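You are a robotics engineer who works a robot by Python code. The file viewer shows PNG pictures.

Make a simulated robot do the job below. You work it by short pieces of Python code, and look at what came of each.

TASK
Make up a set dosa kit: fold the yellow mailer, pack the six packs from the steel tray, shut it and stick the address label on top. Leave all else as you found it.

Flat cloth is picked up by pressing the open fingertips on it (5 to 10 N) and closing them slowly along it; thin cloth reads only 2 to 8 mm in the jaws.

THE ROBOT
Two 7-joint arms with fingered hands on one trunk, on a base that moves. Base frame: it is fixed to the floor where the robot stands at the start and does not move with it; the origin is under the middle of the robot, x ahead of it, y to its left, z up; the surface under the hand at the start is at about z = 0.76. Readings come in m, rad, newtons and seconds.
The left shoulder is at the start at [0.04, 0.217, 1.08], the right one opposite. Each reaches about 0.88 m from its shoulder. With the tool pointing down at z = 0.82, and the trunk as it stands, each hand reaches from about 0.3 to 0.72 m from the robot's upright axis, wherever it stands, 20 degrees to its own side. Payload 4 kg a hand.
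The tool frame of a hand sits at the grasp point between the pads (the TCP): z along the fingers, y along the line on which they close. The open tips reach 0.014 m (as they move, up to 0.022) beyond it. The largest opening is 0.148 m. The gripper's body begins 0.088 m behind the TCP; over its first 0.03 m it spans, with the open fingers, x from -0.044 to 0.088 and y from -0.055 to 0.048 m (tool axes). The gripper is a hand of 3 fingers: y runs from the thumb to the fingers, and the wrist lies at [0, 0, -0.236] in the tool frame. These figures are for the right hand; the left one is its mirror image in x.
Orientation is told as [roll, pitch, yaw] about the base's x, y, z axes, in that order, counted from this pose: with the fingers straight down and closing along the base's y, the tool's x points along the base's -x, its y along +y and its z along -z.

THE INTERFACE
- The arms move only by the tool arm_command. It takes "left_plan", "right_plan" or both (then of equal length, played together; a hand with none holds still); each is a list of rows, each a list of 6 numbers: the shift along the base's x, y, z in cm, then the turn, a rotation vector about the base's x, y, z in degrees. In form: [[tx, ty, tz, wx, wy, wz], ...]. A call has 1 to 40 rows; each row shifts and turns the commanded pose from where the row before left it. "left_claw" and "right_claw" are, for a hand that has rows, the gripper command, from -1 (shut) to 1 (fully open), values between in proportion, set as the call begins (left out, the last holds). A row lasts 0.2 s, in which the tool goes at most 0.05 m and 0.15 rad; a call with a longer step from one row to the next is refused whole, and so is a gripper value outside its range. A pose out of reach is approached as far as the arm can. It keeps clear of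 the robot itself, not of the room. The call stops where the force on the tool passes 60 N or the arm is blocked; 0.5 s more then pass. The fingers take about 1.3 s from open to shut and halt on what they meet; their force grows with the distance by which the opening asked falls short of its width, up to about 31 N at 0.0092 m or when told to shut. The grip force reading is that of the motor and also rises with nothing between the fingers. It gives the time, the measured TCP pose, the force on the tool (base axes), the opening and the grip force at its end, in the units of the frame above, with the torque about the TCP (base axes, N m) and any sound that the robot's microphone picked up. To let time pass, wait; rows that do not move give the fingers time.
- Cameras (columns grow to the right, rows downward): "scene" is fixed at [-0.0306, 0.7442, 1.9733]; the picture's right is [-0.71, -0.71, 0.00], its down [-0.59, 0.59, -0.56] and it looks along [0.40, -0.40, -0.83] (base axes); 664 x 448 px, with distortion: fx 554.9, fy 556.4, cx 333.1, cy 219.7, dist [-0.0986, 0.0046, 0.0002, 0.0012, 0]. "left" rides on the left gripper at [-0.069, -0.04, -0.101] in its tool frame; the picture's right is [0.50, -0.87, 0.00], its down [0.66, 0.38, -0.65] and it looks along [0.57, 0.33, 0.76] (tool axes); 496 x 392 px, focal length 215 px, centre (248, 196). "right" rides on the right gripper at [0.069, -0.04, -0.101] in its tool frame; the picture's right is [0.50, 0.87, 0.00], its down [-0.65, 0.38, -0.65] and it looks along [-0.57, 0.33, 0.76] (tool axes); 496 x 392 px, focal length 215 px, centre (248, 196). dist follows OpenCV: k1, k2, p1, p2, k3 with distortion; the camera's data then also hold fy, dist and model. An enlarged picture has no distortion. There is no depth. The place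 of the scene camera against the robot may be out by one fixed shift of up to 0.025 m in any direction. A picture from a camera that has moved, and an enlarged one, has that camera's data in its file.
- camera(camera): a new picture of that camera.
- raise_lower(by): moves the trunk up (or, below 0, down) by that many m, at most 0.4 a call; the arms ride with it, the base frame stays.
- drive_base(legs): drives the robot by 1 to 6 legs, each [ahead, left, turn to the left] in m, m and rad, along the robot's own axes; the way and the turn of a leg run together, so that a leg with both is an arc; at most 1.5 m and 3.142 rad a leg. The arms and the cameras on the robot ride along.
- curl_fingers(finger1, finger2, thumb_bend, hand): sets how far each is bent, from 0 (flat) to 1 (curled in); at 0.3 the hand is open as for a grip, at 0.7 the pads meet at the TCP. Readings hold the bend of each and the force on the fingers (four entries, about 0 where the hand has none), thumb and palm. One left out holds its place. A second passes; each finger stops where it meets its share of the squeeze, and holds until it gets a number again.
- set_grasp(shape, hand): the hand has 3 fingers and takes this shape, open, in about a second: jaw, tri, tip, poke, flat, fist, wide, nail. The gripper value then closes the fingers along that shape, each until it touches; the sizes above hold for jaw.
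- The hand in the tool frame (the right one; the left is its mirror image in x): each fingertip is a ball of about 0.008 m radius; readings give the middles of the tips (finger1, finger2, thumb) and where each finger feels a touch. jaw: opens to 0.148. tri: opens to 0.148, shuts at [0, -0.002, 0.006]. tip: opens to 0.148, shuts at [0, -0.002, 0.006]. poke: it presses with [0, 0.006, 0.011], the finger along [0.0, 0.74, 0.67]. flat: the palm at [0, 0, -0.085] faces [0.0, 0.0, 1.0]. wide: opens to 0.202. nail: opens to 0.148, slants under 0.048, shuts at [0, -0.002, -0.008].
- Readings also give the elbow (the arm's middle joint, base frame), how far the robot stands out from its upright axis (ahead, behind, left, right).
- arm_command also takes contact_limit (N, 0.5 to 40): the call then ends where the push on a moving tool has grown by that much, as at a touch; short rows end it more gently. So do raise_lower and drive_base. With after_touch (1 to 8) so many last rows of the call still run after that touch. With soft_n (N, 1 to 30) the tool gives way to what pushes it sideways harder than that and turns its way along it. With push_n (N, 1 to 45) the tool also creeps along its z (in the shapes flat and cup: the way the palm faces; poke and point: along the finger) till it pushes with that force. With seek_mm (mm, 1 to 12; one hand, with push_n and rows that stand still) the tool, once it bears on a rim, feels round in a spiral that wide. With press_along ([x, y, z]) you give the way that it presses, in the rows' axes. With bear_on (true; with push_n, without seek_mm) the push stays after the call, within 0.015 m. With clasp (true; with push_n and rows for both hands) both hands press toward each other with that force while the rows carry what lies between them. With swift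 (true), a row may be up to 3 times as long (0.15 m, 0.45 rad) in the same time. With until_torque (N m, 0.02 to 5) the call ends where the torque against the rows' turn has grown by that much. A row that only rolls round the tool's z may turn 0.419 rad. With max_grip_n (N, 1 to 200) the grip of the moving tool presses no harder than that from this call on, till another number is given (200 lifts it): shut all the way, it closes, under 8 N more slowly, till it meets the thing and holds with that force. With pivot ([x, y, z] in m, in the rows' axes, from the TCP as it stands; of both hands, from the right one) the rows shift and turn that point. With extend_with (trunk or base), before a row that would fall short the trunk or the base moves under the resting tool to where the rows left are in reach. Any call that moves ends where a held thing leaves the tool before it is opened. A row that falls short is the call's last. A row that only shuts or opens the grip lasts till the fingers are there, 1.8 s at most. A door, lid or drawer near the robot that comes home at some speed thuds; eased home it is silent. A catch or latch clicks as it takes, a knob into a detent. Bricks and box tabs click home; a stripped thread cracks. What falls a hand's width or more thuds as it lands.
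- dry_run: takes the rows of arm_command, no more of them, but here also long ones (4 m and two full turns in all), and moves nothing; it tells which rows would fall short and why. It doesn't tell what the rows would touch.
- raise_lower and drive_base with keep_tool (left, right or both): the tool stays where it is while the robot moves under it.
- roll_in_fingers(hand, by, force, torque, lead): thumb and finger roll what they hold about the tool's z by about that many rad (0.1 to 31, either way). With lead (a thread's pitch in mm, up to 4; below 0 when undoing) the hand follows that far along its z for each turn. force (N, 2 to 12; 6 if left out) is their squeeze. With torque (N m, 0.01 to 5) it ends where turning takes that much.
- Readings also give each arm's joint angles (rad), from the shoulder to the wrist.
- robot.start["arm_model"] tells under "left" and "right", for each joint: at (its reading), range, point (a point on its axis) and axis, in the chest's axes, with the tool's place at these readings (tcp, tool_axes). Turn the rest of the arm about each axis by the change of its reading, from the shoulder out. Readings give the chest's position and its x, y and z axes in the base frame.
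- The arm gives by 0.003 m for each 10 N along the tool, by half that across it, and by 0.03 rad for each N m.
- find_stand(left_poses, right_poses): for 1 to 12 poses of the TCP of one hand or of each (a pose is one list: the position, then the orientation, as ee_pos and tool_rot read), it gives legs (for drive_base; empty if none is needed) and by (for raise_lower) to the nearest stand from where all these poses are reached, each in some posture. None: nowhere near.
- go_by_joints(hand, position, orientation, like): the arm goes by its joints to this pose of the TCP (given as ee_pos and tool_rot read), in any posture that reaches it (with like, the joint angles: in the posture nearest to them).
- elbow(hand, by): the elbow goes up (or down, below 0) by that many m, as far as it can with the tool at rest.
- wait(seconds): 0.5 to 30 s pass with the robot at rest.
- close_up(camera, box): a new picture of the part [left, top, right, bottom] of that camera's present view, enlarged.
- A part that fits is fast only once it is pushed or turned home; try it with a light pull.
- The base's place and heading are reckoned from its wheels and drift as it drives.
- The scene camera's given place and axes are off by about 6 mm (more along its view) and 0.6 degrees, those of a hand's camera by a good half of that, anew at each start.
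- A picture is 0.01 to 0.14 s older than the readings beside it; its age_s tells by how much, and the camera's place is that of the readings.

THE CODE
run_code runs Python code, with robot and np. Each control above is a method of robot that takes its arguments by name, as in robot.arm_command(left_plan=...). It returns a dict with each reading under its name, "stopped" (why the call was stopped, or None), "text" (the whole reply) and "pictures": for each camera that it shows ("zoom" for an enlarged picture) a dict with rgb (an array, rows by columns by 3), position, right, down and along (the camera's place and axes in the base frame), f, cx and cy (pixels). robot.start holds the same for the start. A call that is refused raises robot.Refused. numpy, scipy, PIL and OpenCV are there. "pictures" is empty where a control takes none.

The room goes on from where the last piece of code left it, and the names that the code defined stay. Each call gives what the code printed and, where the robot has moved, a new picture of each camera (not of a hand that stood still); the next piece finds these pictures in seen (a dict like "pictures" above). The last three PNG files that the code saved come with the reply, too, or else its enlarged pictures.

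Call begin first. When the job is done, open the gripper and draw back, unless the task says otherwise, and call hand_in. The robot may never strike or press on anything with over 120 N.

Request:
begin()

```text
The code runs in /workdir/runs/start0.
time_s: 0.0
left_ee_pos: [0.2992, 0.5118, 0.9758]
left_tool_rot: [-0.002, 0.003, -0.001]
left_contact_force: [-0.4, -0.5, -0.8]
left_torque: [-0.01, -0.03, 0.02]
left_grip_width: 0.1479
left_gripper_force: 0.0
left_shape: jaw
left_bend: [0.3, 0.3, 0.3]
left_finger forces: [0.1, 0.0, 0.0, 0.1, 0.0, 0.0]
left_fingertips: [[-0.0716, 0.041, 0.0062], [0.0711, 0.0405, 0.0056], [0.0003, -0.0818, 0.0057]]
left_joint angles: [0.621, 1.733, -0.297, 1.974, -2.147, 2.288, -2.042]
left_elbow: [0.034, 0.5795, 1.1411]
right_ee_pos: [0.4212, -0.1624, 1.008]
right_tool_rot: [-0.001, 0.001, 0.001]
right_contact_force: [0.3, 0.0, -0.4]
right_torque: [-0.01, -0.01, 0.02]
right_grip_width: 0.1478
right_gripper_force: 0.1
right_shape: jaw
right_bend: [0.3, 0.3, 0.3]
right_finger forces: [0.0, 0.1, 0.0, 0.0, 0.1, 0.1]
right_fingertips: [[0.0708, 0.0406, 0.0062], [-0.0708, 0.0409, 0.0059], [-0.0003, -0.0821, 0.0062]]
right_joint angles: [1.819, 0.663, -1.344, 1.958, -2.098, 2.327, 2.073]
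right_elbow: [0.3364, -0.4147, 1.1619]
trunk travel left (down, up): [-0.25, 0.256]
robot x, y, heading: [0.0016, 0.0014, 0.002]
stands out: [0.504, 0.276, 0.648, 0.486]
chest position: [0.0046, 0.0013, 1.0787]
chest axes: [[1.0, 0.0, -0.0032], [0.0, 1.0, -0.0013], [0.0032, 0.0013, 1.0]]
at 0 s; pictures: scene, right, left
```

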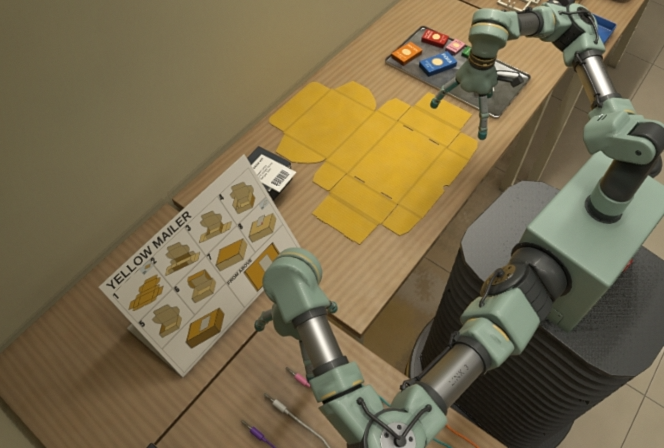

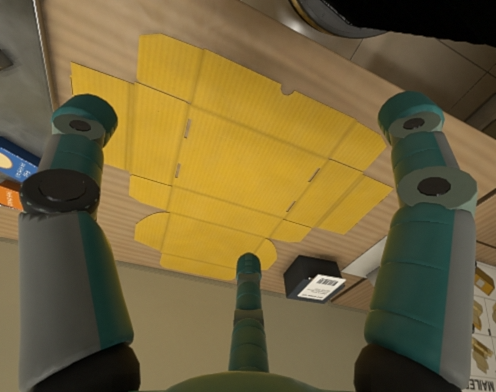

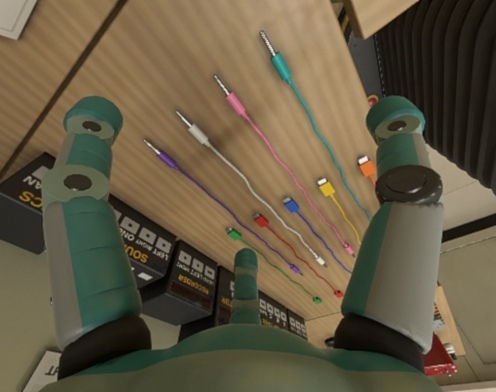

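```python
from PIL import Image
def save(p,name): Image.fromarray(p['rgb']).save(name)
r=robot.close_up(camera='scene',box=[90,150,300,380]); save(r['pictures']['zoom'],'a.png'); print(r['pictures']['zoom']['rgb'].shape, r['text'])
r=robot.close_up(camera='scene',box=[240,60,500,260]); save(r['pictures']['zoom'],'b.png')
r=robot.close_up(camera='scene',box=[380,10,540,130]); save(r['pictures']['zoom'],'c.png')
print(robot.start.keys())
print(robot.start['arm_model'])
print({k:v for k,v in robot.start['pictures']['scene'].items() if k!='rgb'})
```

```text
(447, 664, 3) 1.89 times; it has an f, cx and cy of its own
dict_keys(['stopped', 'text', 'time_s', 'left_ee_pos', 'left_tool_rot', 'left_contact_force', 'left_torque', 'left_grip_width', 'left_gripper_force', 'left_shape', 'left_bend', 'left_finger forces', 'left_fingertips', 'left_joint angles', 'left_elbow', 'right_ee_pos', 'right_tool_rot', 'right_contact_force', 'right_torque', 'right_grip_width', 'right_gripper_force', 'right_shape', 'right_bend', 'right_finger forces', 'right_fingertips', 'right_joint angles', 'right_elbow', 'trunk travel left (down, up)', 'robot x, y, heading', 'stands out', 'chest position', 'chest axes', 'pictures', 'arm_model'])
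{'left': {'at': [0.62186, 1.73346, -0.29671, 1.97362, -2.14693, 2.28882, -2.04256], 'range': [[-1.15192, 2.96706], [-0.40143, 2.56563], [-2.56563, 2.56563], [0.03491, 2.51327], [-2.86234, 2.86234], [-2.86234, 2.86234], [-3.00197, 3.00197]], 'point': [[0.0365, 0.1451, 0.0011], [0.0365, 0.2152, 0.0012], [0.0261, 0.3233, 0.0157], [0.0303, 0.577, 0.0594], [0.1193, 0.5743, 0.0889], [0.2904, 0.5094, 0.1357], [0.2907, 0.5095, 0.0807]], 'axis': [[0.0, -1.0, -0.0013], [0.8109, -0.0007, 0.5852], [0.0948, -0.9866, -0.1326], [0.315, 0.1561, -0.9362], [-0.9059, 0.3435, -0.2476], [-0.3963, 0.7707, 0.499], [-0.0054, -0.0013, 1.0]], 'slides': [False, False, False, False, False, False, False], 'tcp': [0.2917, 0.5097, -0.1], 'tool_axes': [[-1.0, 0.0, -0.0054], [0.0, 1.0, 0.0013], [0.0054, 0.0013, -1.0]]}, 'right': {'at': [1.81811, 0.6627, -1.34408, 1.95774, -2.09719, 2.32652, 2.07432], 'range': [[-1.15192, 2.96706], [-0.40143, 2.56563], [-2.56563, 2.56563], [0.03491, 2.51327], [-2.86234, 2.86234], [-2.86234, 2.86234], [-3.00197, 3.00197]], 'point': [[0.0365, -0.1478, 0.0008], [0.0365, -0.2179, 0.0007], [0.1202, -0.2854, 0.022], [0.3312, -0.4196, 0.0828], [0.376, -0.3442, 0.1161], [0.4135, -0.1661, 0.1665], [0.4138, -0.166, 0.1115]], 'axis': [[0.0, -1.0, -0.0013], [0.2479, 0.0012, -0.9688], [0.7637, -0.6155, 0.1947], [-0.3756, -0.1784, 0.9095], [0.1982, 0.9432, 0.2668], [-0.4154, 0.7593, -0.501], [0.0052, 0.0018, -1.0]], 'slides': [False, False, False, False, False, False, False], 'tcp': [0.4147, -0.1657, -0.0692], 'tool_axes': [[-1.0, -0.0002, -0.0052], [-0.0002, 1.0, 0.0018], [0.0052, 0.0018, -1.0]]}}
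{'position': array([-0.0306,  0.7442,  1.9733]), 'right': array([-0.707 , -0.7072,  0.    ]), 'down': array([-0.5861,  0.5859, -0.5596]), 'along': array([ 0.3957, -0.3956, -0.8288]), 'f': 554.9, 'cx': 333.1, 'cy': 219.7, 'fy': 556.4, 'dist': array([-0.0986,  0.0046,  0.0002,  0.0012,  0.    ]), 'model': 'radial', 'age_s': 0.035}
at 0 s; pictures: a.png, b.png, c.png
```

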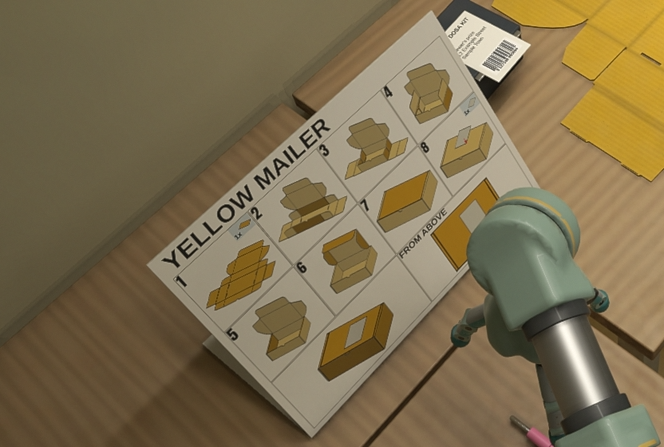

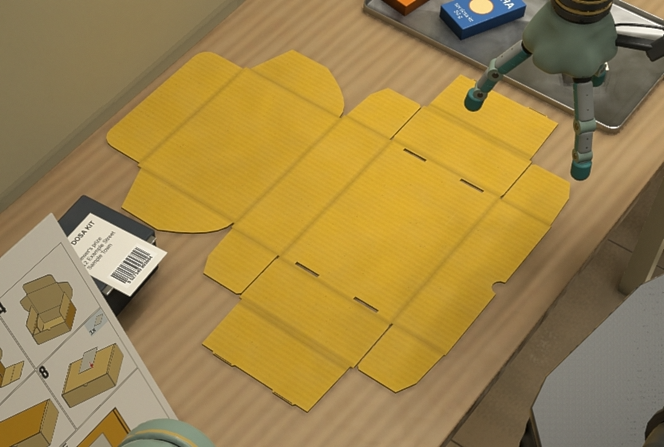

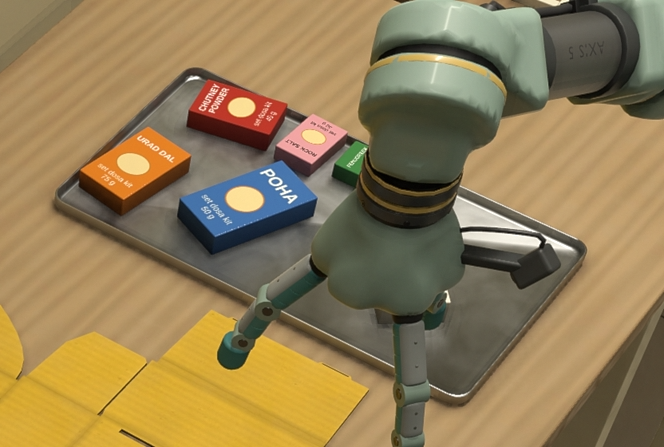

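```python
import cv2
r=robot.close_up(camera='scene',box=[110,240,210,320]); save(r['pictures']['zoom'],'a.png')
r=robot.close_up(camera='scene',box=[180,175,280,255]); save(r['pictures']['zoom'],'b.png')
r=robot.close_up(camera='scene',box=[170,235,290,355]); save(r['pictures']['zoom'],'c.png')
```

```text
at 0 s; pictures: a.png, b.png, c.png
```

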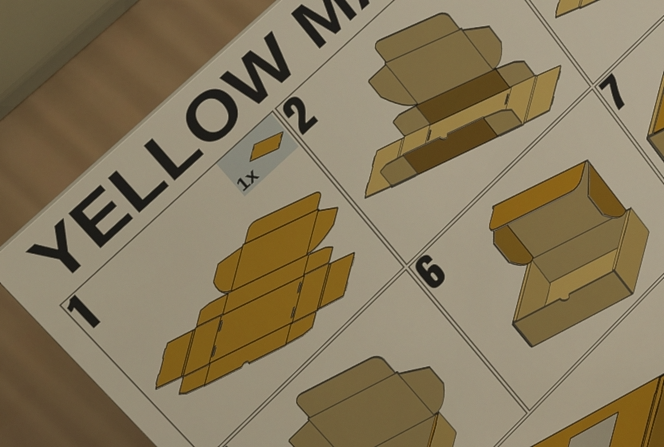

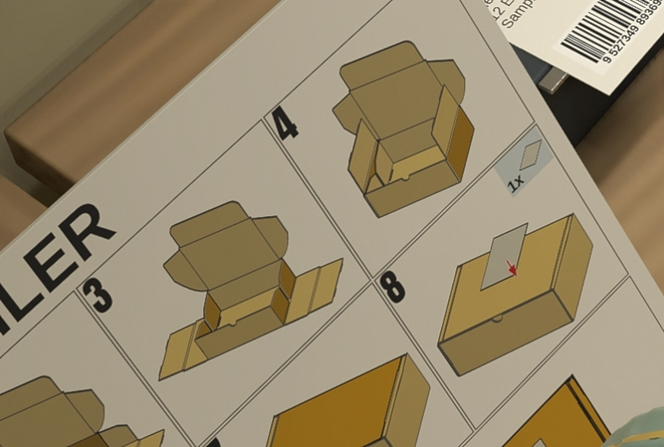

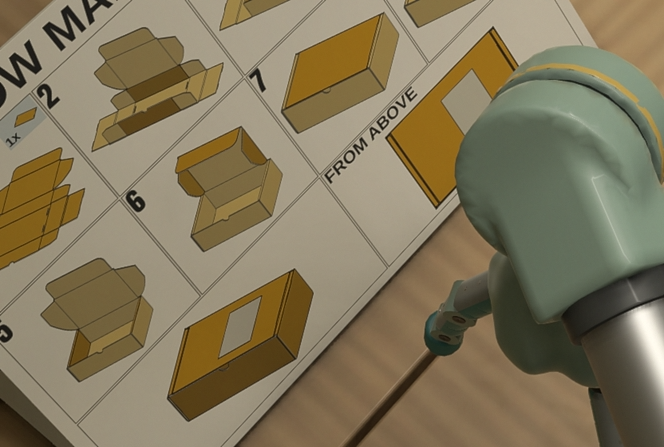

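```python
import cv2, time
from scipy.spatial.transform import Rotation as Rot
np.set_printoptions(precision=4,suppress=True,linewidth=160)
def proj(p,P):
    P=np.asarray(P,float); d=P-np.asarray(p['position'])
    x=d@np.asarray(p['right']); y=d@np.asarray(p['down']); z=d@np.asarray(p['along'])
    z=np.where(z<1e-3,1e-3,z)
    x=x/z;y=y/z
    if 'dist' in p and p['dist'] is not None:
        k1,k2,p1,p2,k3=p['dist']; r2=x*x+y*y; s=1+k1*r2+k2*r2*r2+k3*r2**3
        x,y=x*s+2*p1*x*y+p2*(r2+2*x*x), y*s+p1*(r2+2*y*y)+2*p2*x*y
    return np.stack([p['f']*x+p['cx'],p.get('fy',p['f'])*y+p['cy']],-1)
def ray(p,u,v):
    x=(u-p['cx'])/p['f']; y=(v-p['cy'])/p.get('fy',p['f'])
    if 'dist' in p and p['dist'] is not None:
        x,y=cv2.undistortPoints(np.array([[[x,y]]],float),np.eye(3),np.array(p['dist'],float))[0,0]
    d=x*np.asarray(p['right'])+y*np.asarray(p['down'])+np.asarray(p['along'])
    return np.asarray(p['position']),d/np.linalg.norm(d)
def onz(p,u,v,z):
    o,d=ray(p,u,v); return o+d*(z-o[2])/d[2]
def tri(obs):
    A=np.zeros((3,3));b=np.zeros(3)
    for p,u,v in obs:
        o,d=ray(p,u,v);M=np.eye(3)-np.outer(d,d);A+=M;b+=M@o
    X=np.linalg.solve(A,b)
    return X,[np.round(proj(p,X)-[u,v],1) for p,u,v in obs]
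def topview(p,x0,x1,y0,y1,z,res=0.001,grid=0.05,name=None):
    xs=np.arange(x1,x0,-res);ys=np.arange(y1,y0,-res)
    X,Y=np.meshgrid(xs,ys,indexing='ij')
    uv=proj(p,np.stack([X,Y,np.full_like(X,z)],-1)).astype(np.float32)
    im=cv2.remap(p['rgb'],uv[...,0],uv[...,1],cv2.INTER_CUBIC)
    if grid:
        for x in np.arange(np.ceil(x0/grid)*grid,x1,grid):
            r=int(round((x1-x)/res)); im[min(r,im.shape[0]-1),::4]=(0,255,255); cv2.putText(im,'%.2f'%x,(0,r-2),0,0.35,(255,255,255),1)
        for y in np.arange(np.ceil(y0/grid)*grid,y1,grid):
            c=int(round((y1-y)/res)); im[::4,min(c,im.shape[1]-1)]=(0,255,255); cv2.putText(im,'%.2f'%y,(c+2,10),0,0.35,(255,255,255),1)
    if name: Image.fromarray(im).save(name)
    return im
S0=robot.start['pictures']
topview(S0['scene'],0.2,0.9,-0.6,0.55,0.76,0.001,0.05,'a.png')
r=robot.close_up(camera='scene',box=[240,60,500,260]); Z0=r['pictures']['zoom']
topview(Z0,0.28,0.82,-0.32,0.30,0.76,0.0006,0.05,'b.png')
topview(S0['right'],0.28,0.82,-0.32,0.30,0.76,0.0006,0.05,'c.png')
```

```text
at 0 s; pictures: a.png, b.png, c.png
```

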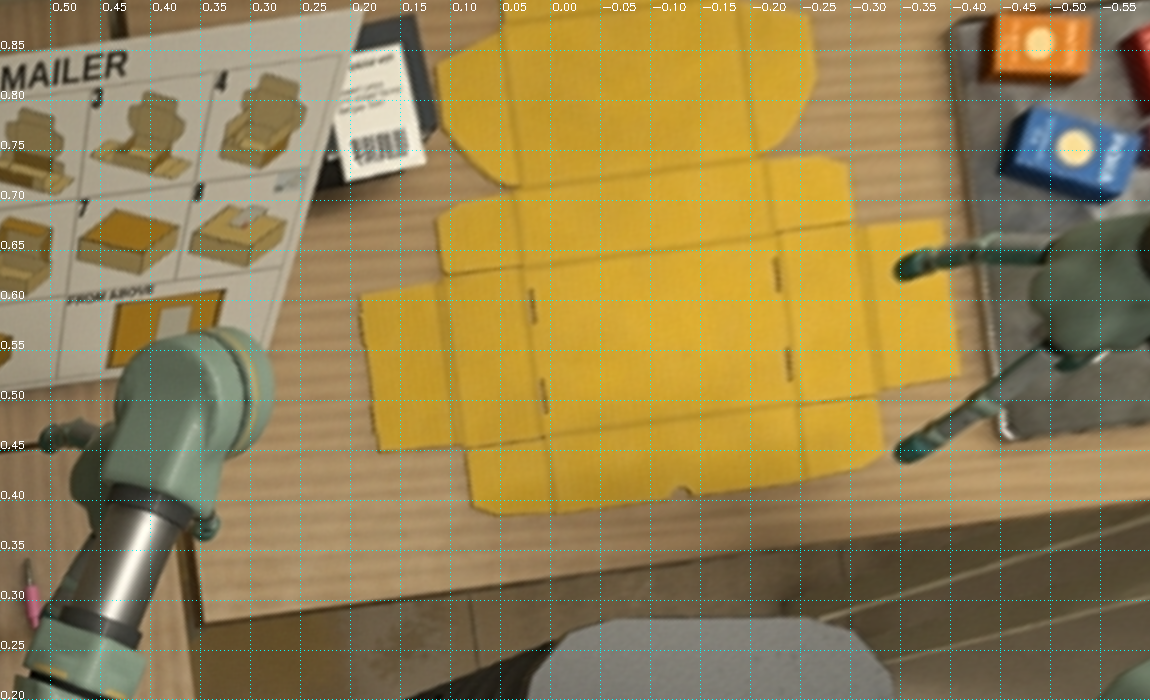

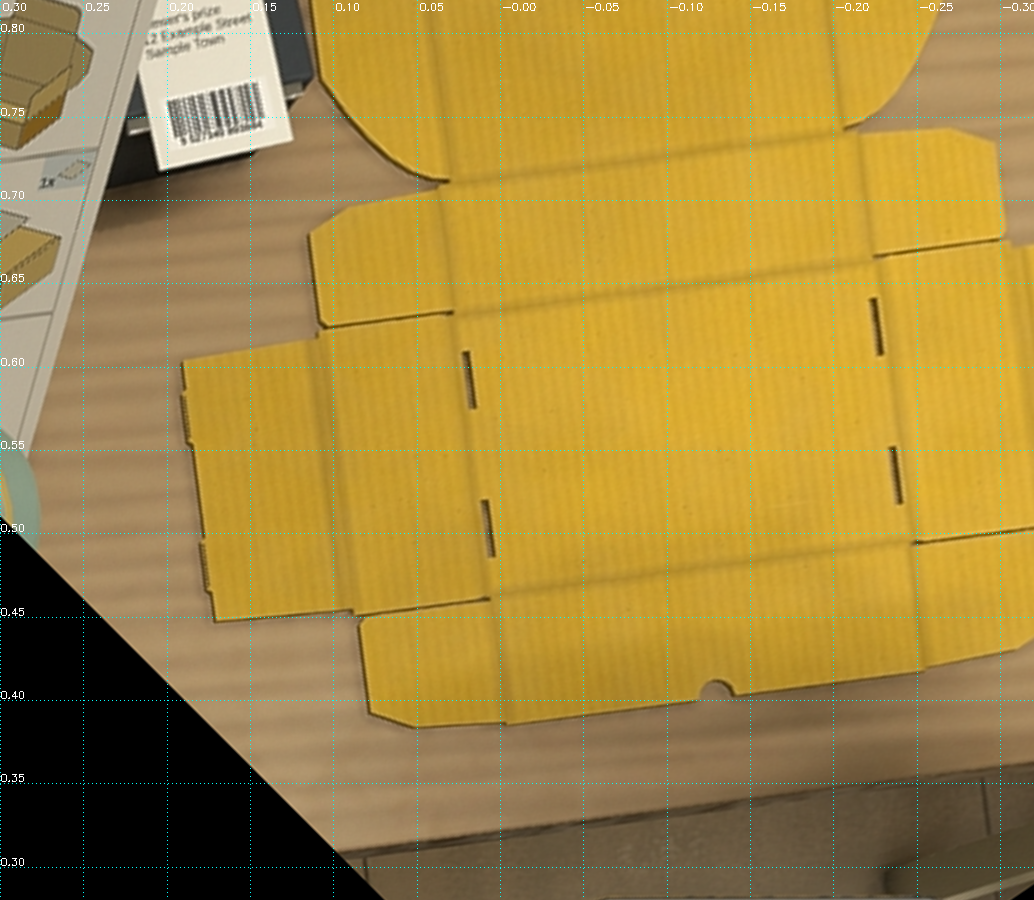

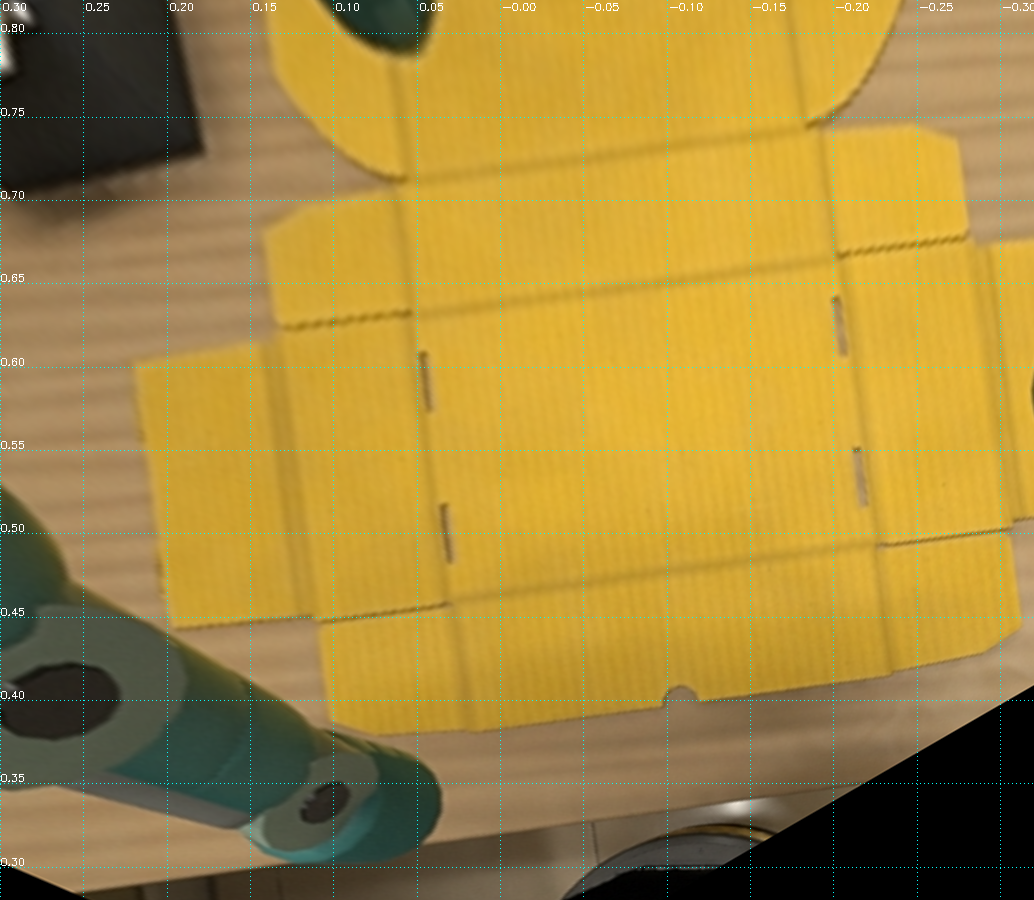

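```python
topview(S0['scene'],0.2,1.3,-1.0,0.7,0.76,0.0015,0.1,'a.png')
topview(Z0,0.3,1.05,-0.45,0.30,0.76,0.0008,0.05,'b.png')
r=robot.close_up(camera='scene',box=[235,135,310,205]); save(r['pictures']['zoom'],'c.png')
```

```text
at 0 s; pictures: a.png, b.png, c.png
```

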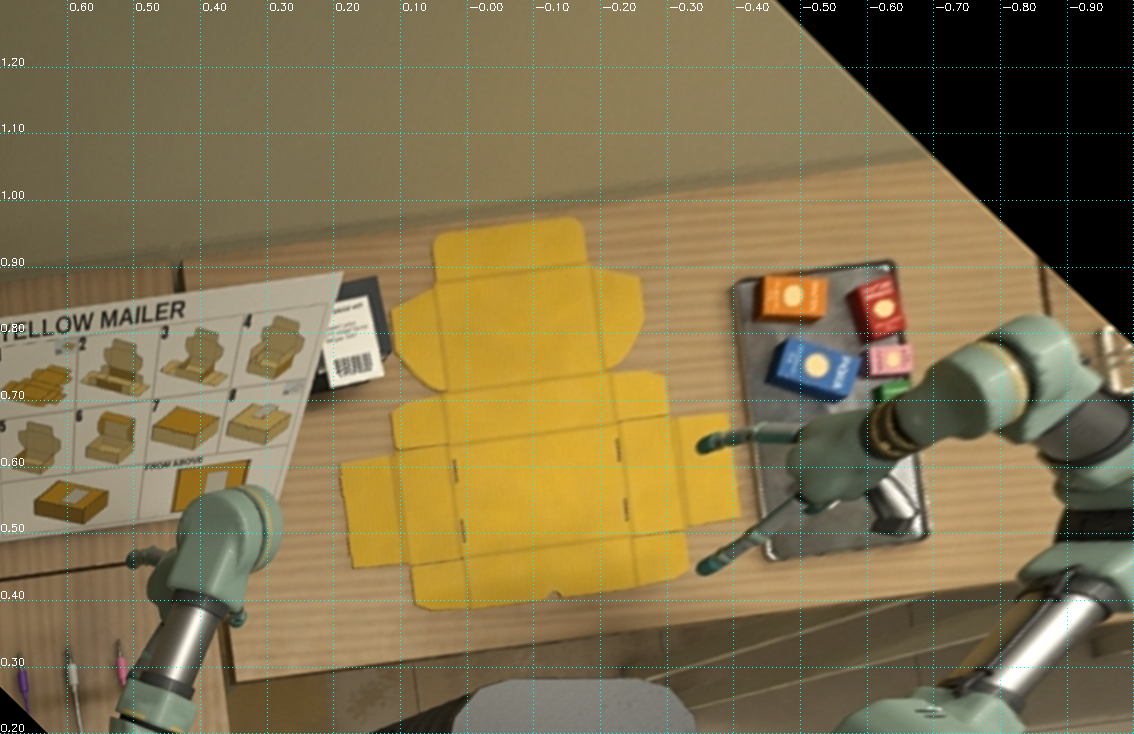

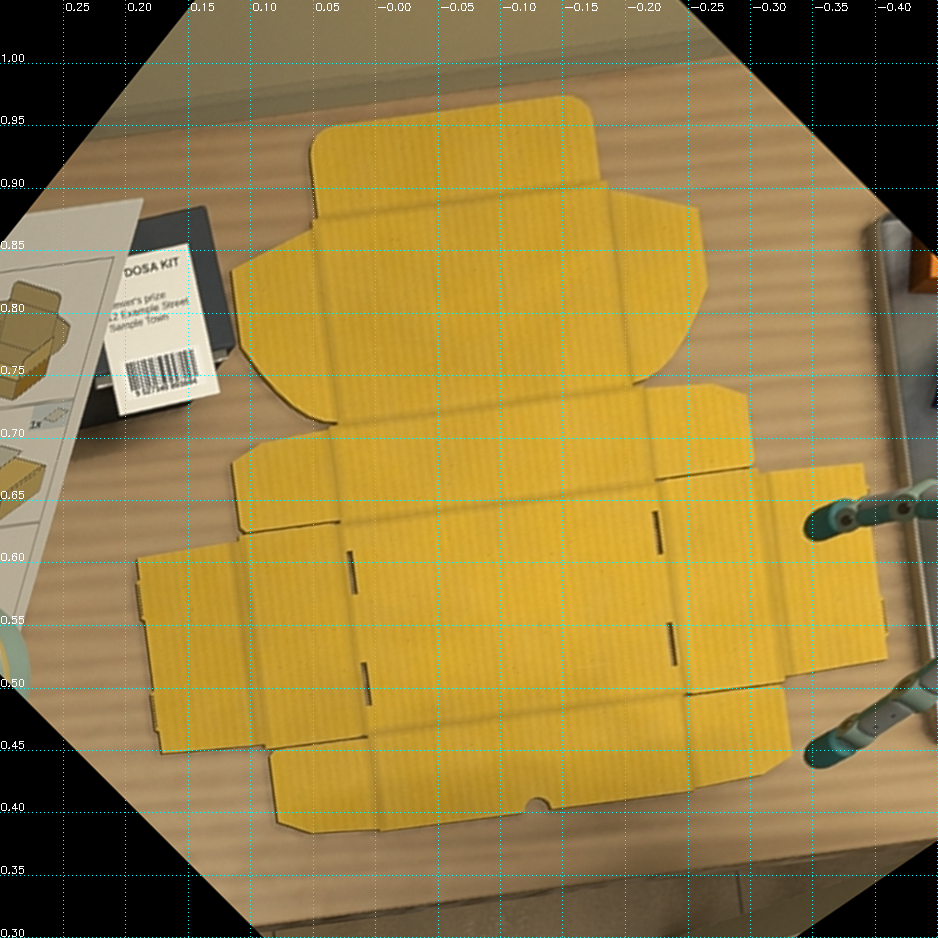

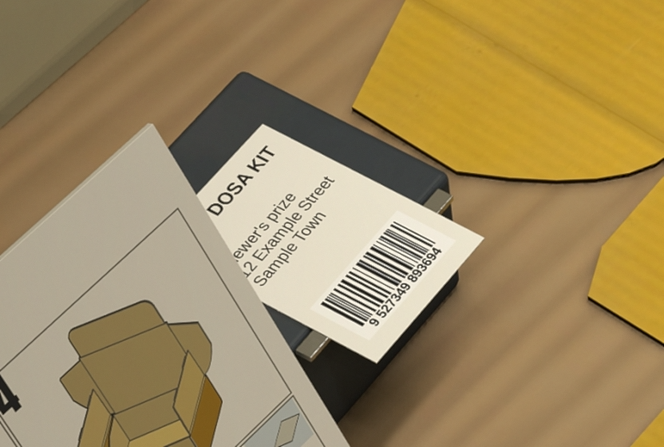

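```python
R0=np.diag([-1.,1,-1])
def rpy2R(a): return Rot.from_euler('xyz',a).as_matrix()@R0
def R2rpy(R): return Rot.from_matrix(R@R0.T).as_euler('xyz')
def Rx(d): return Rot.from_euler('x',d,degrees=True).as_matrix()
def Ry(d): return Rot.from_euler('y',d,degrees=True).as_matrix()
def Rz(d): return Rot.from_euler('z',d,degrees=True).as_matrix()
ST=dict(robot.start)
def upd(r):
    for k,v in r.items():
        if k!='pictures': ST[k]=v
    return r
def pose(h): return np.array(ST[h+'_ee_pos']),rpy2R(ST[h+'_tool_rot'])
def tips(h):
    p,R=pose(h); return p+np.array(ST[h+'_fingertips'])@R.T
sc=S0['scene']
for n,(u,v) in dict(bl=(183,376),backl=(128,331),).items(): print(n,onz(sc,u,v,0.76))
for z in [0.95,1.0,1.02,1.05]:
    print(z,onz(sc,99,286,z),onz(sc,242,155,z))
print(robot.start['text'])
print(ST['left_fingertips'], type(ST['left_bend']))
```

```text
bl [0.4884 0.7027 0.76  ]
backl [0.6678 0.7318 0.76  ]
0.95 [0.6872 0.7219 0.95  ] [0.7479 0.2786 0.95  ]
1.0 [0.6521 0.723  1.    ] [0.7099 0.3013 1.    ]
1.02 [0.6381 0.7234 1.02  ] [0.6946 0.3104 1.02  ]
1.05 [0.6171 0.7241 1.05  ] [0.6718 0.3241 1.05  ]
time_s: 0.0
left_ee_pos: [0.2992, 0.5118, 0.9758]
left_tool_rot: [-0.002, 0.003, -0.001]
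left_contact_force: [-0.4, -0.5, -0.8]
left_torque: [-0.01, -0.03, 0.02]
left_grip_width: 0.1479
left_gripper_force: 0.0
left_shape: jaw
left_bend: [0.3, 0.3, 0.3]
left_finger forces: [0.1, 0.0, 0.0, 0.1, 0.0, 0.0]
left_fingertips: [[-0.0716, 0.041, 0.0062], [0.0711, 0.0405, 0.0056], [0.0003, -0.0818, 0.0057]]
left_joint angles: [0.621, 1.733, -0.297, 1.974, -2.147, 2.288, -2.042]
left_elbow: [0.034, 0.5795, 1.1411]
right_ee_pos: [0.4212, -0.1624, 1.008]
right_tool_rot: [-0.001, 0.001, 0.001]
right_contact_force: [0.3, 0.0, -0.4]
right_torque: [-0.01, -0.01, 0.02]
right_grip_width: 0.1478
right_gripper_force: 0.1
right_shape: jaw
right_bend: [0.3, 0.3, 0.3]
right_finger forces: [0.0, 0.1, 0.0, 0.0, 0.1, 0.1]
right_fingertips: [[0.0708, 0.0406, 0.0062], [-0.0708, 0.0409, 0.0059], [-0.0003, -0.0821, 0.0062]]
right_joint angles: [1.819, 0.663, -1.344, 1.958, -2.098, 2.327, 2.073]
right_elbow: [0.3364, -0.4147, 1.1619]
trunk travel left (down, up): [-0.25, 0.256]
robot x, y, heading: [0.0016, 0.0014, 0.002]
stands out: [0.504, 0.276, 0.648, 0.486]
chest position: [0.0046, 0.0013, 1.0787]
chest axes: [[1.0, 0.0, -0.0032], [0.0, 1.0, -0.0013], [0.0032, 0.0013, 1.0]]
[[-0.0716, 0.041, 0.0062], [0.0711, 0.0405, 0.0056], [0.0003, -0.0818, 0.0057]] <class 'list'>
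at 0 s; pictures: none, as the robot has not moved
```

```python
def brief(r,hs=('left','right')):
    s='t=%.1f stop=%s'%(r.get('time_s',-1),r.get('stopped'))
    for h in hs:
        if h+'_ee_pos' in r:
            s+='\n %s p=%s rpy=%s F=%s T=%s w=%.4f gf=%.1f ff=%s'%(h[0],np.array(r[h+'_ee_pos']),np.round(np.degrees(r[h+'_tool_rot']),1),r[h+'_contact_force'],r[h+'_torque'],r[h+'_grip_width'],r[h+'_gripper_force'],r[h+'_finger forces'])
    known=('time_s','left_','right_','trunk travel','robot x','stands out','chest ')
    ex=[l for l in r['text'].split('\n') if not l.startswith(known)]
    if ex: s+='\n  >> '+' | '.join(ex)
    print(s)
def interp(p0,R0_,p1,R1,n):
    rv=Rot.from_matrix(R1@R0_.T).as_rotvec()
    return [list(np.r_[(p1-p0)/n*100,np.degrees(rv)/n]) for _ in range(n)]
def mkrows(wl,wr,step=0.03,astep=0.12,start=None):
    cur={h:(start[h] if start and h in start else pose(h)) for h in('left','right')}
    W={'left':wl,'right':wr}; hs=[h for h in W if W[h] is not None]
    N=max(len(W[h]) for h in hs); rows={h:[] for h in hs}
    for i in range(N):
        n=1;tg={}
        for h in hs:
            p1,R1=W[h][min(i,len(W[h])-1)]; p0,Ra=cur[h]
            p1=p0 if p1 is None else np.array(p1,float); R1=Ra if R1 is None else R1
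            tg[h]=(p1,R1)
            n=max(n,int(np.ceil(np.linalg.norm(p1-p0)/step-1e-6)),int(np.ceil(Rot.from_matrix(R1@Ra.T).magnitude()/astep-1e-6)))
        for h in hs:
            rows[h]+=interp(*cur[h],*tg[h],n); cur[h]=tg[h]
    return rows
def cmd(rows,show=True,**kw):
    n=len(next(iter(rows.values()))); r=None
    for i in range(0,n,40):
        a={h+'_plan':[[float(x) for x in row] for row in rows[h][i:i+40]] for h in rows}
        r=upd(robot.arm_command(**a,**kw))
        if r['stopped']: break
    if show: brief(r,tuple(rows))
    return r
def go(L=None,R=None,step=0.03,astep=0.12,show=True,start=None,**kw):
    if isinstance(L,tuple): L=[L]
    if isinstance(R,tuple): R=[R]
    return cmd(mkrows(L,R,step,astep,start),show,**kw)
def goh(h,w,**kw): return go(**{'L' if h=='left' else 'R':w},**kw)
def dry(L=None,R=None):
    if isinstance(L,tuple): L=[L]
    if isinstance(R,tuple): R=[R]
    rows=mkrows(L,R,0.15,0.45)
    r=robot.dry_run(**{h+'_plan':[[float(x) for x in row] for row in rows[h]] for h in rows}); print(r['text'])
def cam(c): return robot.camera(camera=c)['pictures'][c]
def zoom(c,box,name=None):
    p=robot.close_up(camera=c,box=[int(x) for x in box])['pictures']['zoom']
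    if name: save(p,name)
    return p
go(L=([0.38,0.24,1.01],R0))
r=upd(robot.drive_base(legs=[[0.035,-0.158,0],[0,0,0.133]])); print(r['text'])
```

```text
t=3.7 stop=None
 l p=[0.3784 0.2367 1.0102] rpy=[ 0.   0.1 -0.1] F=[0.4, 0.1, 0.0] T=[-0.01, -0.01, -0.03] w=0.1479 gf=0.0 ff=[0.1, 0.1, 0.0, 0.0, 0.1, 0.0]
  >> left joints allow a turn about the tool's z of: [1.92, -4.014]
time_s: 5.6
left_ee_pos: [0.379, 0.1287, 1.009]
left_tool_rot: [-0.003, 0.0, 0.13]
left_contact_force: [0.3, 0.7, -0.7]
left_torque: [-0.04, 0.01, 0.02]
left_grip_width: 0.1479
left_gripper_force: 0.1
left_shape: jaw
left_bend: [0.3, 0.3, 0.3]
left_finger forces: [0.1, 0.0, 0.0, 0.0, 0.0, 0.0]
left_fingertips: [[-0.0716, 0.041, 0.0062], [0.0711, 0.0405, 0.0056], [0.0003, -0.0818, 0.0057]]
left_joint angles: [-0.621, 2.342, 0.909, 2.122, -1.478, 1.62, -1.011]
left_elbow: [0.1847, 0.3309, 1.2903]
right_ee_pos: [0.4728, -0.2632, 1.0071]
right_tool_rot: [-0.002, 0.003, 0.13]
right_contact_force: [0.0, -0.6, 0.0]
right_torque: [0.0, -0.01, -0.01]
right_grip_width: 0.1478
right_gripper_force: 0.0
right_shape: jaw
right_bend: [0.3, 0.3, 0.3]
right_finger forces: [0.0, 0.0, 0.0, 0.1, 0.1, 0.1]
right_fingertips: [[0.0708, 0.0406, 0.0062], [-0.0708, 0.0409, 0.0059], [-0.0003, -0.0821, 0.0062]]
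right_joint angles: [1.82, 0.661, -1.344, 1.958, -2.096, 2.33, 2.075]
right_elbow: [0.4189, -0.5253, 1.1615]
trunk travel left (down, up): [-0.25, 0.256]
robot x, y, heading: [0.0351, -0.1571, 0.125]
stands out: [0.504, 0.276, 0.539, 0.486]
chest position: [0.038, -0.1543, 1.0791]
chest axes: [[0.9917, 0.1286, -0.0038], [-0.1286, 0.9917, -0.0006], [0.0037, 0.0011, 1.0]]
at 6 s; pictures: scene, right, left
```

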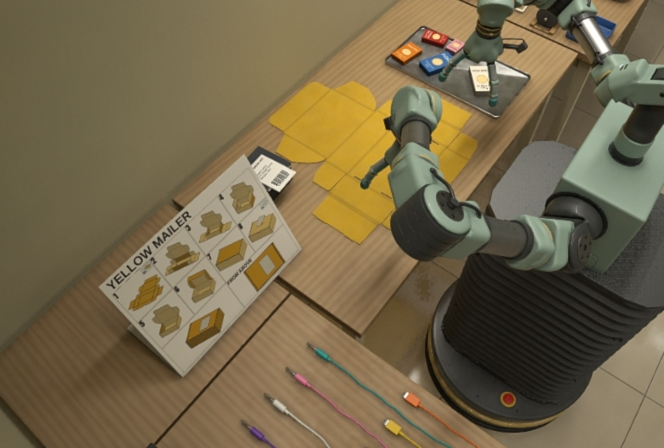

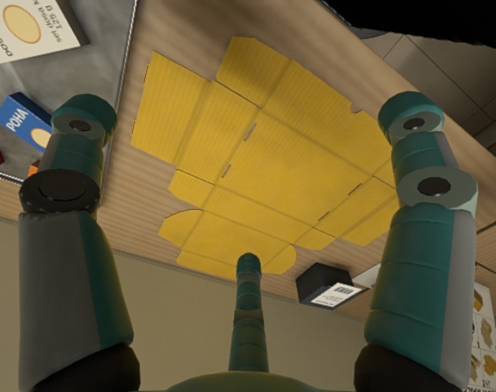

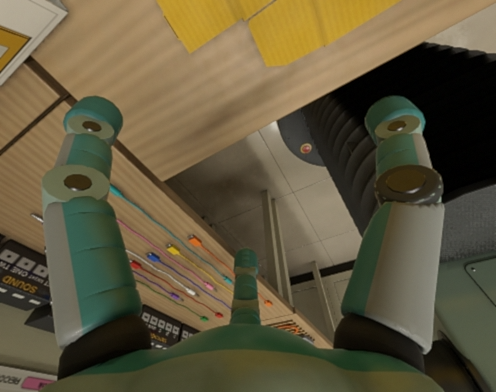

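```python
zoom('scene',[200,205,310,300],'a.png')
zoom('scene',[380,15,540,125],'b.png')
r=upd(robot.set_grasp(shape='nail',hand='right')); print(r['right_fingertips'],r['right_bend'],r['right_grip_width'])
for c in [0,-0.4,-0.7,-1]:
    r=upd(robot.arm_command(right_plan=[[0]*6]*4,right_claw=c)); print(c,r['right_fingertips'],r['right_bend'],r['right_grip_width'])
r=upd(robot.arm_command(right_plan=[[0]*6]*4,right_claw=-0.5)); print(r['right_fingertips'],r['right_bend'],r['right_grip_width'])
zoom('scene',[435,20,535,110],'c.png')
```

```text
[[0.0708, 0.0406, 0.0062], [-0.0708, 0.0409, 0.0059], [-0.0003, -0.0821, 0.0062]] [0.3, 0.3, 0.3] 0.1478
0 [[0.0393, 0.0224, 0.0063], [-0.0396, 0.0216, 0.0065], [0.0003, -0.0454, 0.0059]] [0.5, 0.5, 0.5] 0.0726
-0.4 [[0.0258, 0.0153, -0.0087], [-0.0258, 0.0155, -0.0091], [0.0, -0.0306, -0.0075]] [0.62, 0.62, 0.5] 0.0475
-0.7 [[0.0175, 0.0097, -0.0084], [-0.0171, 0.0102, -0.0076], [0.0001, -0.0188, -0.0082]] [0.69, 0.69, 0.57] 0.0223
-1 [[0.0056, 0.0027, -0.0076], [-0.0044, 0.003, -0.0075], [0.0004, -0.006, -0.01]] [0.75, 0.75, 0.64] 0.0
[[0.0224, 0.0131, -0.0081], [-0.0234, 0.0136, -0.0083], [-0.0004, -0.027, -0.0085]] [0.65, 0.64, 0.53] 0.0356
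at 16 s; pictures: scene, right, a.png, b.png, c.png
```

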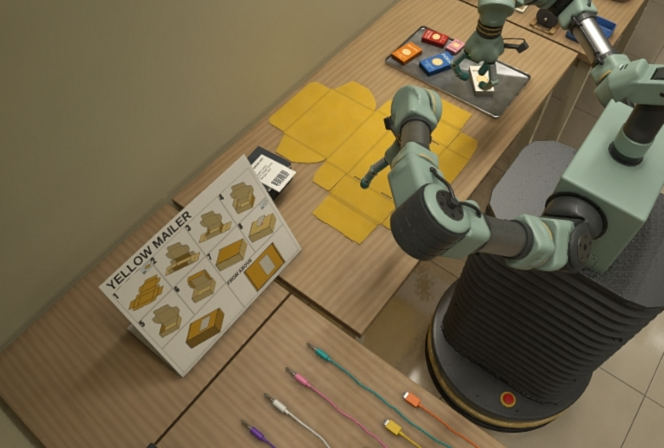

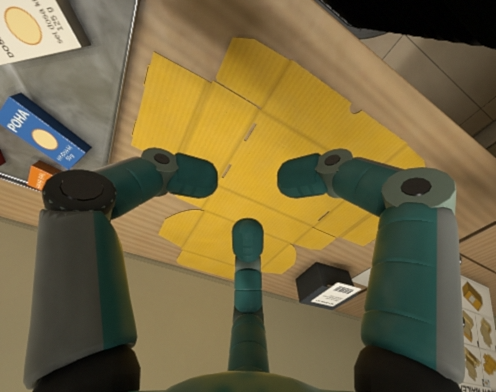

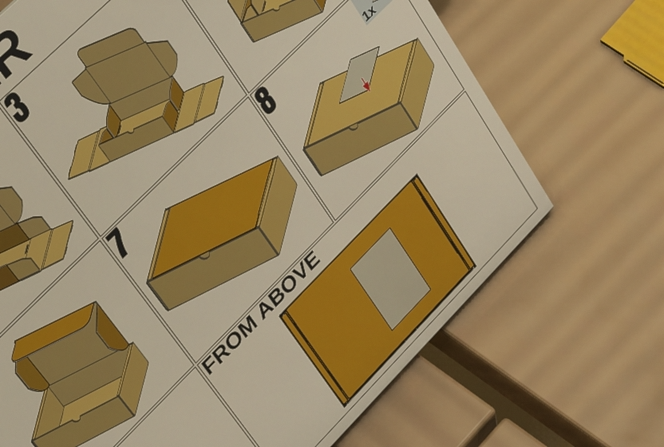

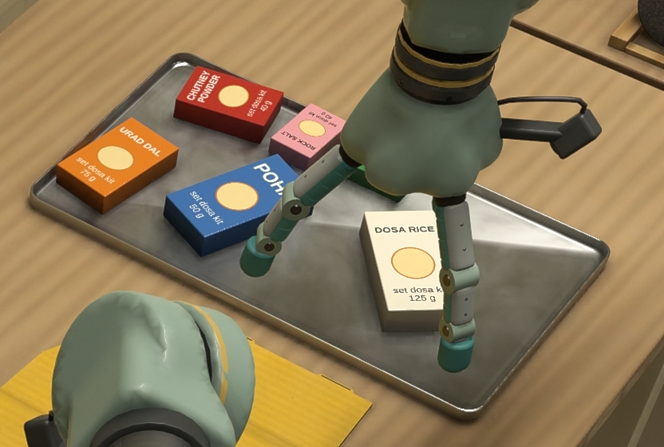

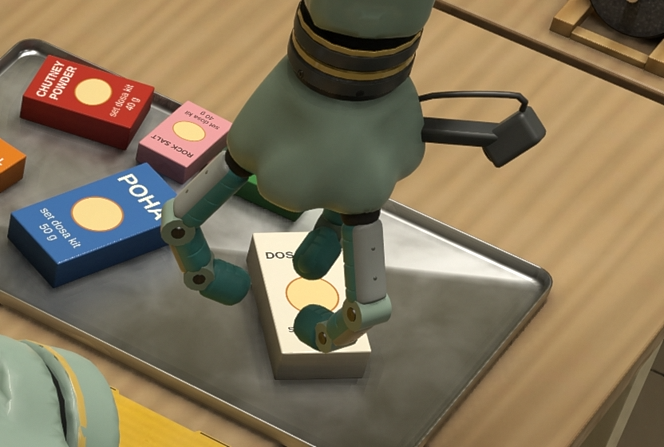

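```python
zoom('right',[130,130,260,230],'a.png')
zoom('right',[200,195,300,300],'b.png')
zoom('scene',[448,55,500,95],'c.png')
```

```text
at 16 s; pictures: a.png, b.png, c.png
```

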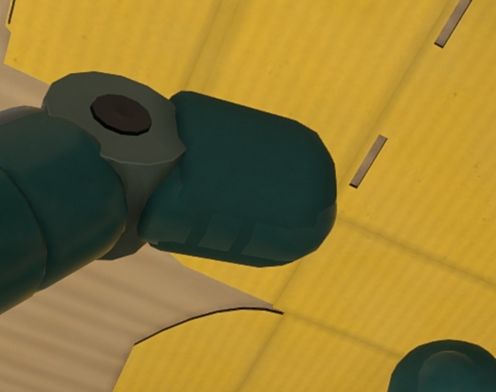

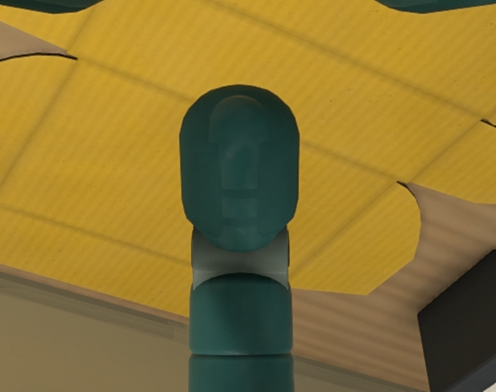

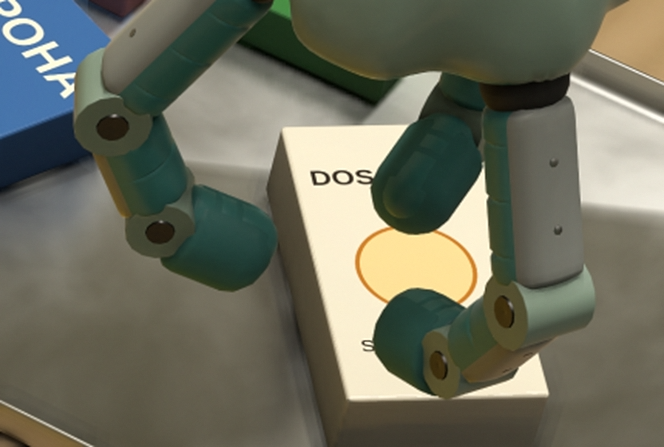

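```python
upd(robot.set_grasp(shape='jaw',hand='right'))
TH=7.6
BC=np.array([0.563,-0.0865,0.76])
def B(x,y,z): return BC+Rz(TH)@np.array([x,y,z],float)
def toB(p): return (np.asarray(p)-BC)@Rz(TH)
def O(yaw=0,rx=0,ry=0): # yaw first, then tilts about box x and box y
    return Rz(TH)@Ry(ry)@Rx(rx)@Rz(yaw)@R0
views=[]
def snap(c):
    p=cam(c); p['cam']=c
    if c!='scene': p['pose']=pose(c)
    return p
go(L=(B(-0.12,0.24,0.22),O(90)),R=(B(-0.03,-0.10,0.16),O(0)),right_claw=1)
views+=[snap('right'),snap('left')]
go(L=(B(-0.08,0.22,0.18),O(170)),R=(B(0.0,-0.2,0.16),O(-40)))
views+=[snap('right'),snap('left')]
print(ST['left_joint angles'],ST['right_joint angles'],ST['left_elbow'])
```

```text
t=21.0 stop=None
 l p=[0.4105 0.1358 0.9789] rpy=[ 0.3 -0.2 97.8] F=[-0.5, -0.9, -0.2] T=[-0.03, 0.0, 0.01] w=0.1479 gf=0.1 ff=[0.0, 0.1, 0.0, 0.0, 0.0, 0.0]
 r p=[ 0.5464 -0.1887  0.9195] rpy=[-0.1  0.1  7.3] F=[0.6, 0.8, -0.7] T=[-0.02, -0.02, -0.01] w=0.1472 gf=0.0 ff=[0.0, 0.0, 0.0, 0.1, 0.0, 0.0]
  >> left joints allow a turn about the tool's z of: [3.491, -2.443] | right joints allow a turn about the tool's z of: [1.396, -5.236]
t=24.0 stop=None
 l p=[0.4562 0.1194 0.94  ] rpy=[ -0.4  -0.2 177.3] F=[0.8, -0.1, -0.4] T=[-0.03, -0.03, -0.02] w=0.1479 gf=0.1 ff=[0.0, 0.1, 0.1, 0.1, 0.0, 0.0]
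 r p=[ 0.5893 -0.2869  0.9211] rpy=[  0.2   0.1 -32. ] F=[0.3, 0.5, 0.0] T=[0.01, 0.02, 0.0] w=0.1472 gf=0.1 ff=[0.0, 0.0, 0.0, 0.1, 0.1, 0.0]
  >> left joints allow a turn about the tool's z of: [4.887, -1.047] | right joints allow a turn about the tool's z of: [0.873, -5.585]
[-0.808, 2.506, 0.796, 1.941, -1.464, 1.377, 1.967] [1.621, 0.635, -1.391, 1.6, -2.313, 2.215, 2.443] [0.2537, 0.2918, 1.2789]
at 24 s; pictures: scene, right, left
```

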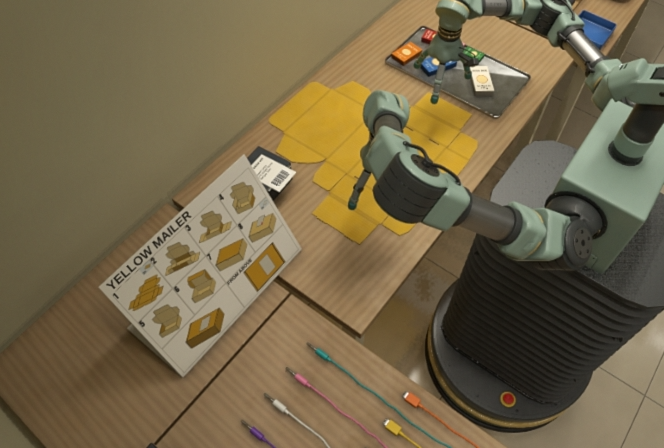

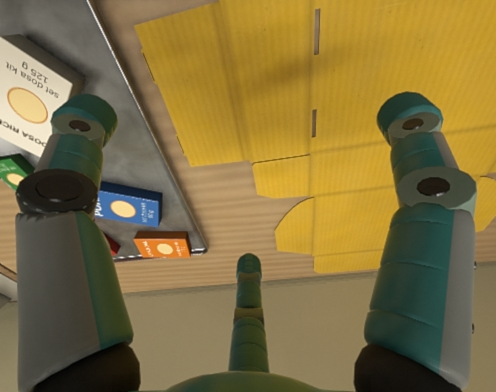

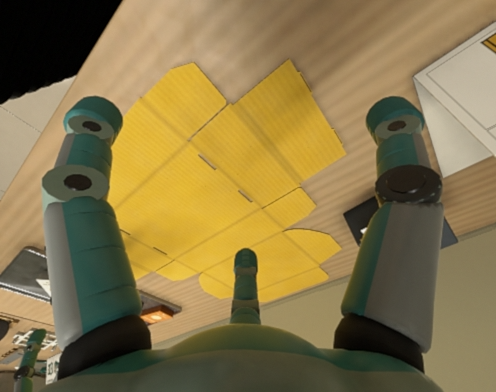

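```python
def topB(p,x0=-0.2,x1=0.2,y0=-0.33,y1=0.33,z=0.0,res=0.0006,grid=0.05,name=None):
    xs=np.arange(x1,x0,-res);ys=np.arange(y1,y0,-res)
    X,Y=np.meshgrid(xs,ys,indexing='ij')
    P=np.stack([X,Y,np.full_like(X,z)],-1)@Rz(TH).T+BC
    uv=proj(p,P).astype(np.float32)
    im=cv2.remap(p['rgb'],uv[...,0],uv[...,1],cv2.INTER_CUBIC)
    if grid:
        for x in np.arange(np.ceil(x0/grid)*grid,x1,grid):
            r=int(round((x1-x)/res)); im[min(r,im.shape[0]-1),::5]=(0,120,255); cv2.putText(im,'%.2f'%x,(0,r-2),0,0.35,(255,255,255),1)
        for y in np.arange(np.ceil(y0/grid)*grid,y1,grid):
            c=int(round((y1-y)/res)); im[::5,min(c,im.shape[1]-1)]=(0,120,255); cv2.putText(im,'%.2f'%y,(c+2,10),0,0.35,(255,255,255),1)
    if name: Image.fromarray(im).save(name)
    return im
topB(views[0],name='a.png');topB(views[2],name='b.png');topB(views[3],name='c.png')
```

```text
at 24 s; pictures: a.png, b.png, c.png
```

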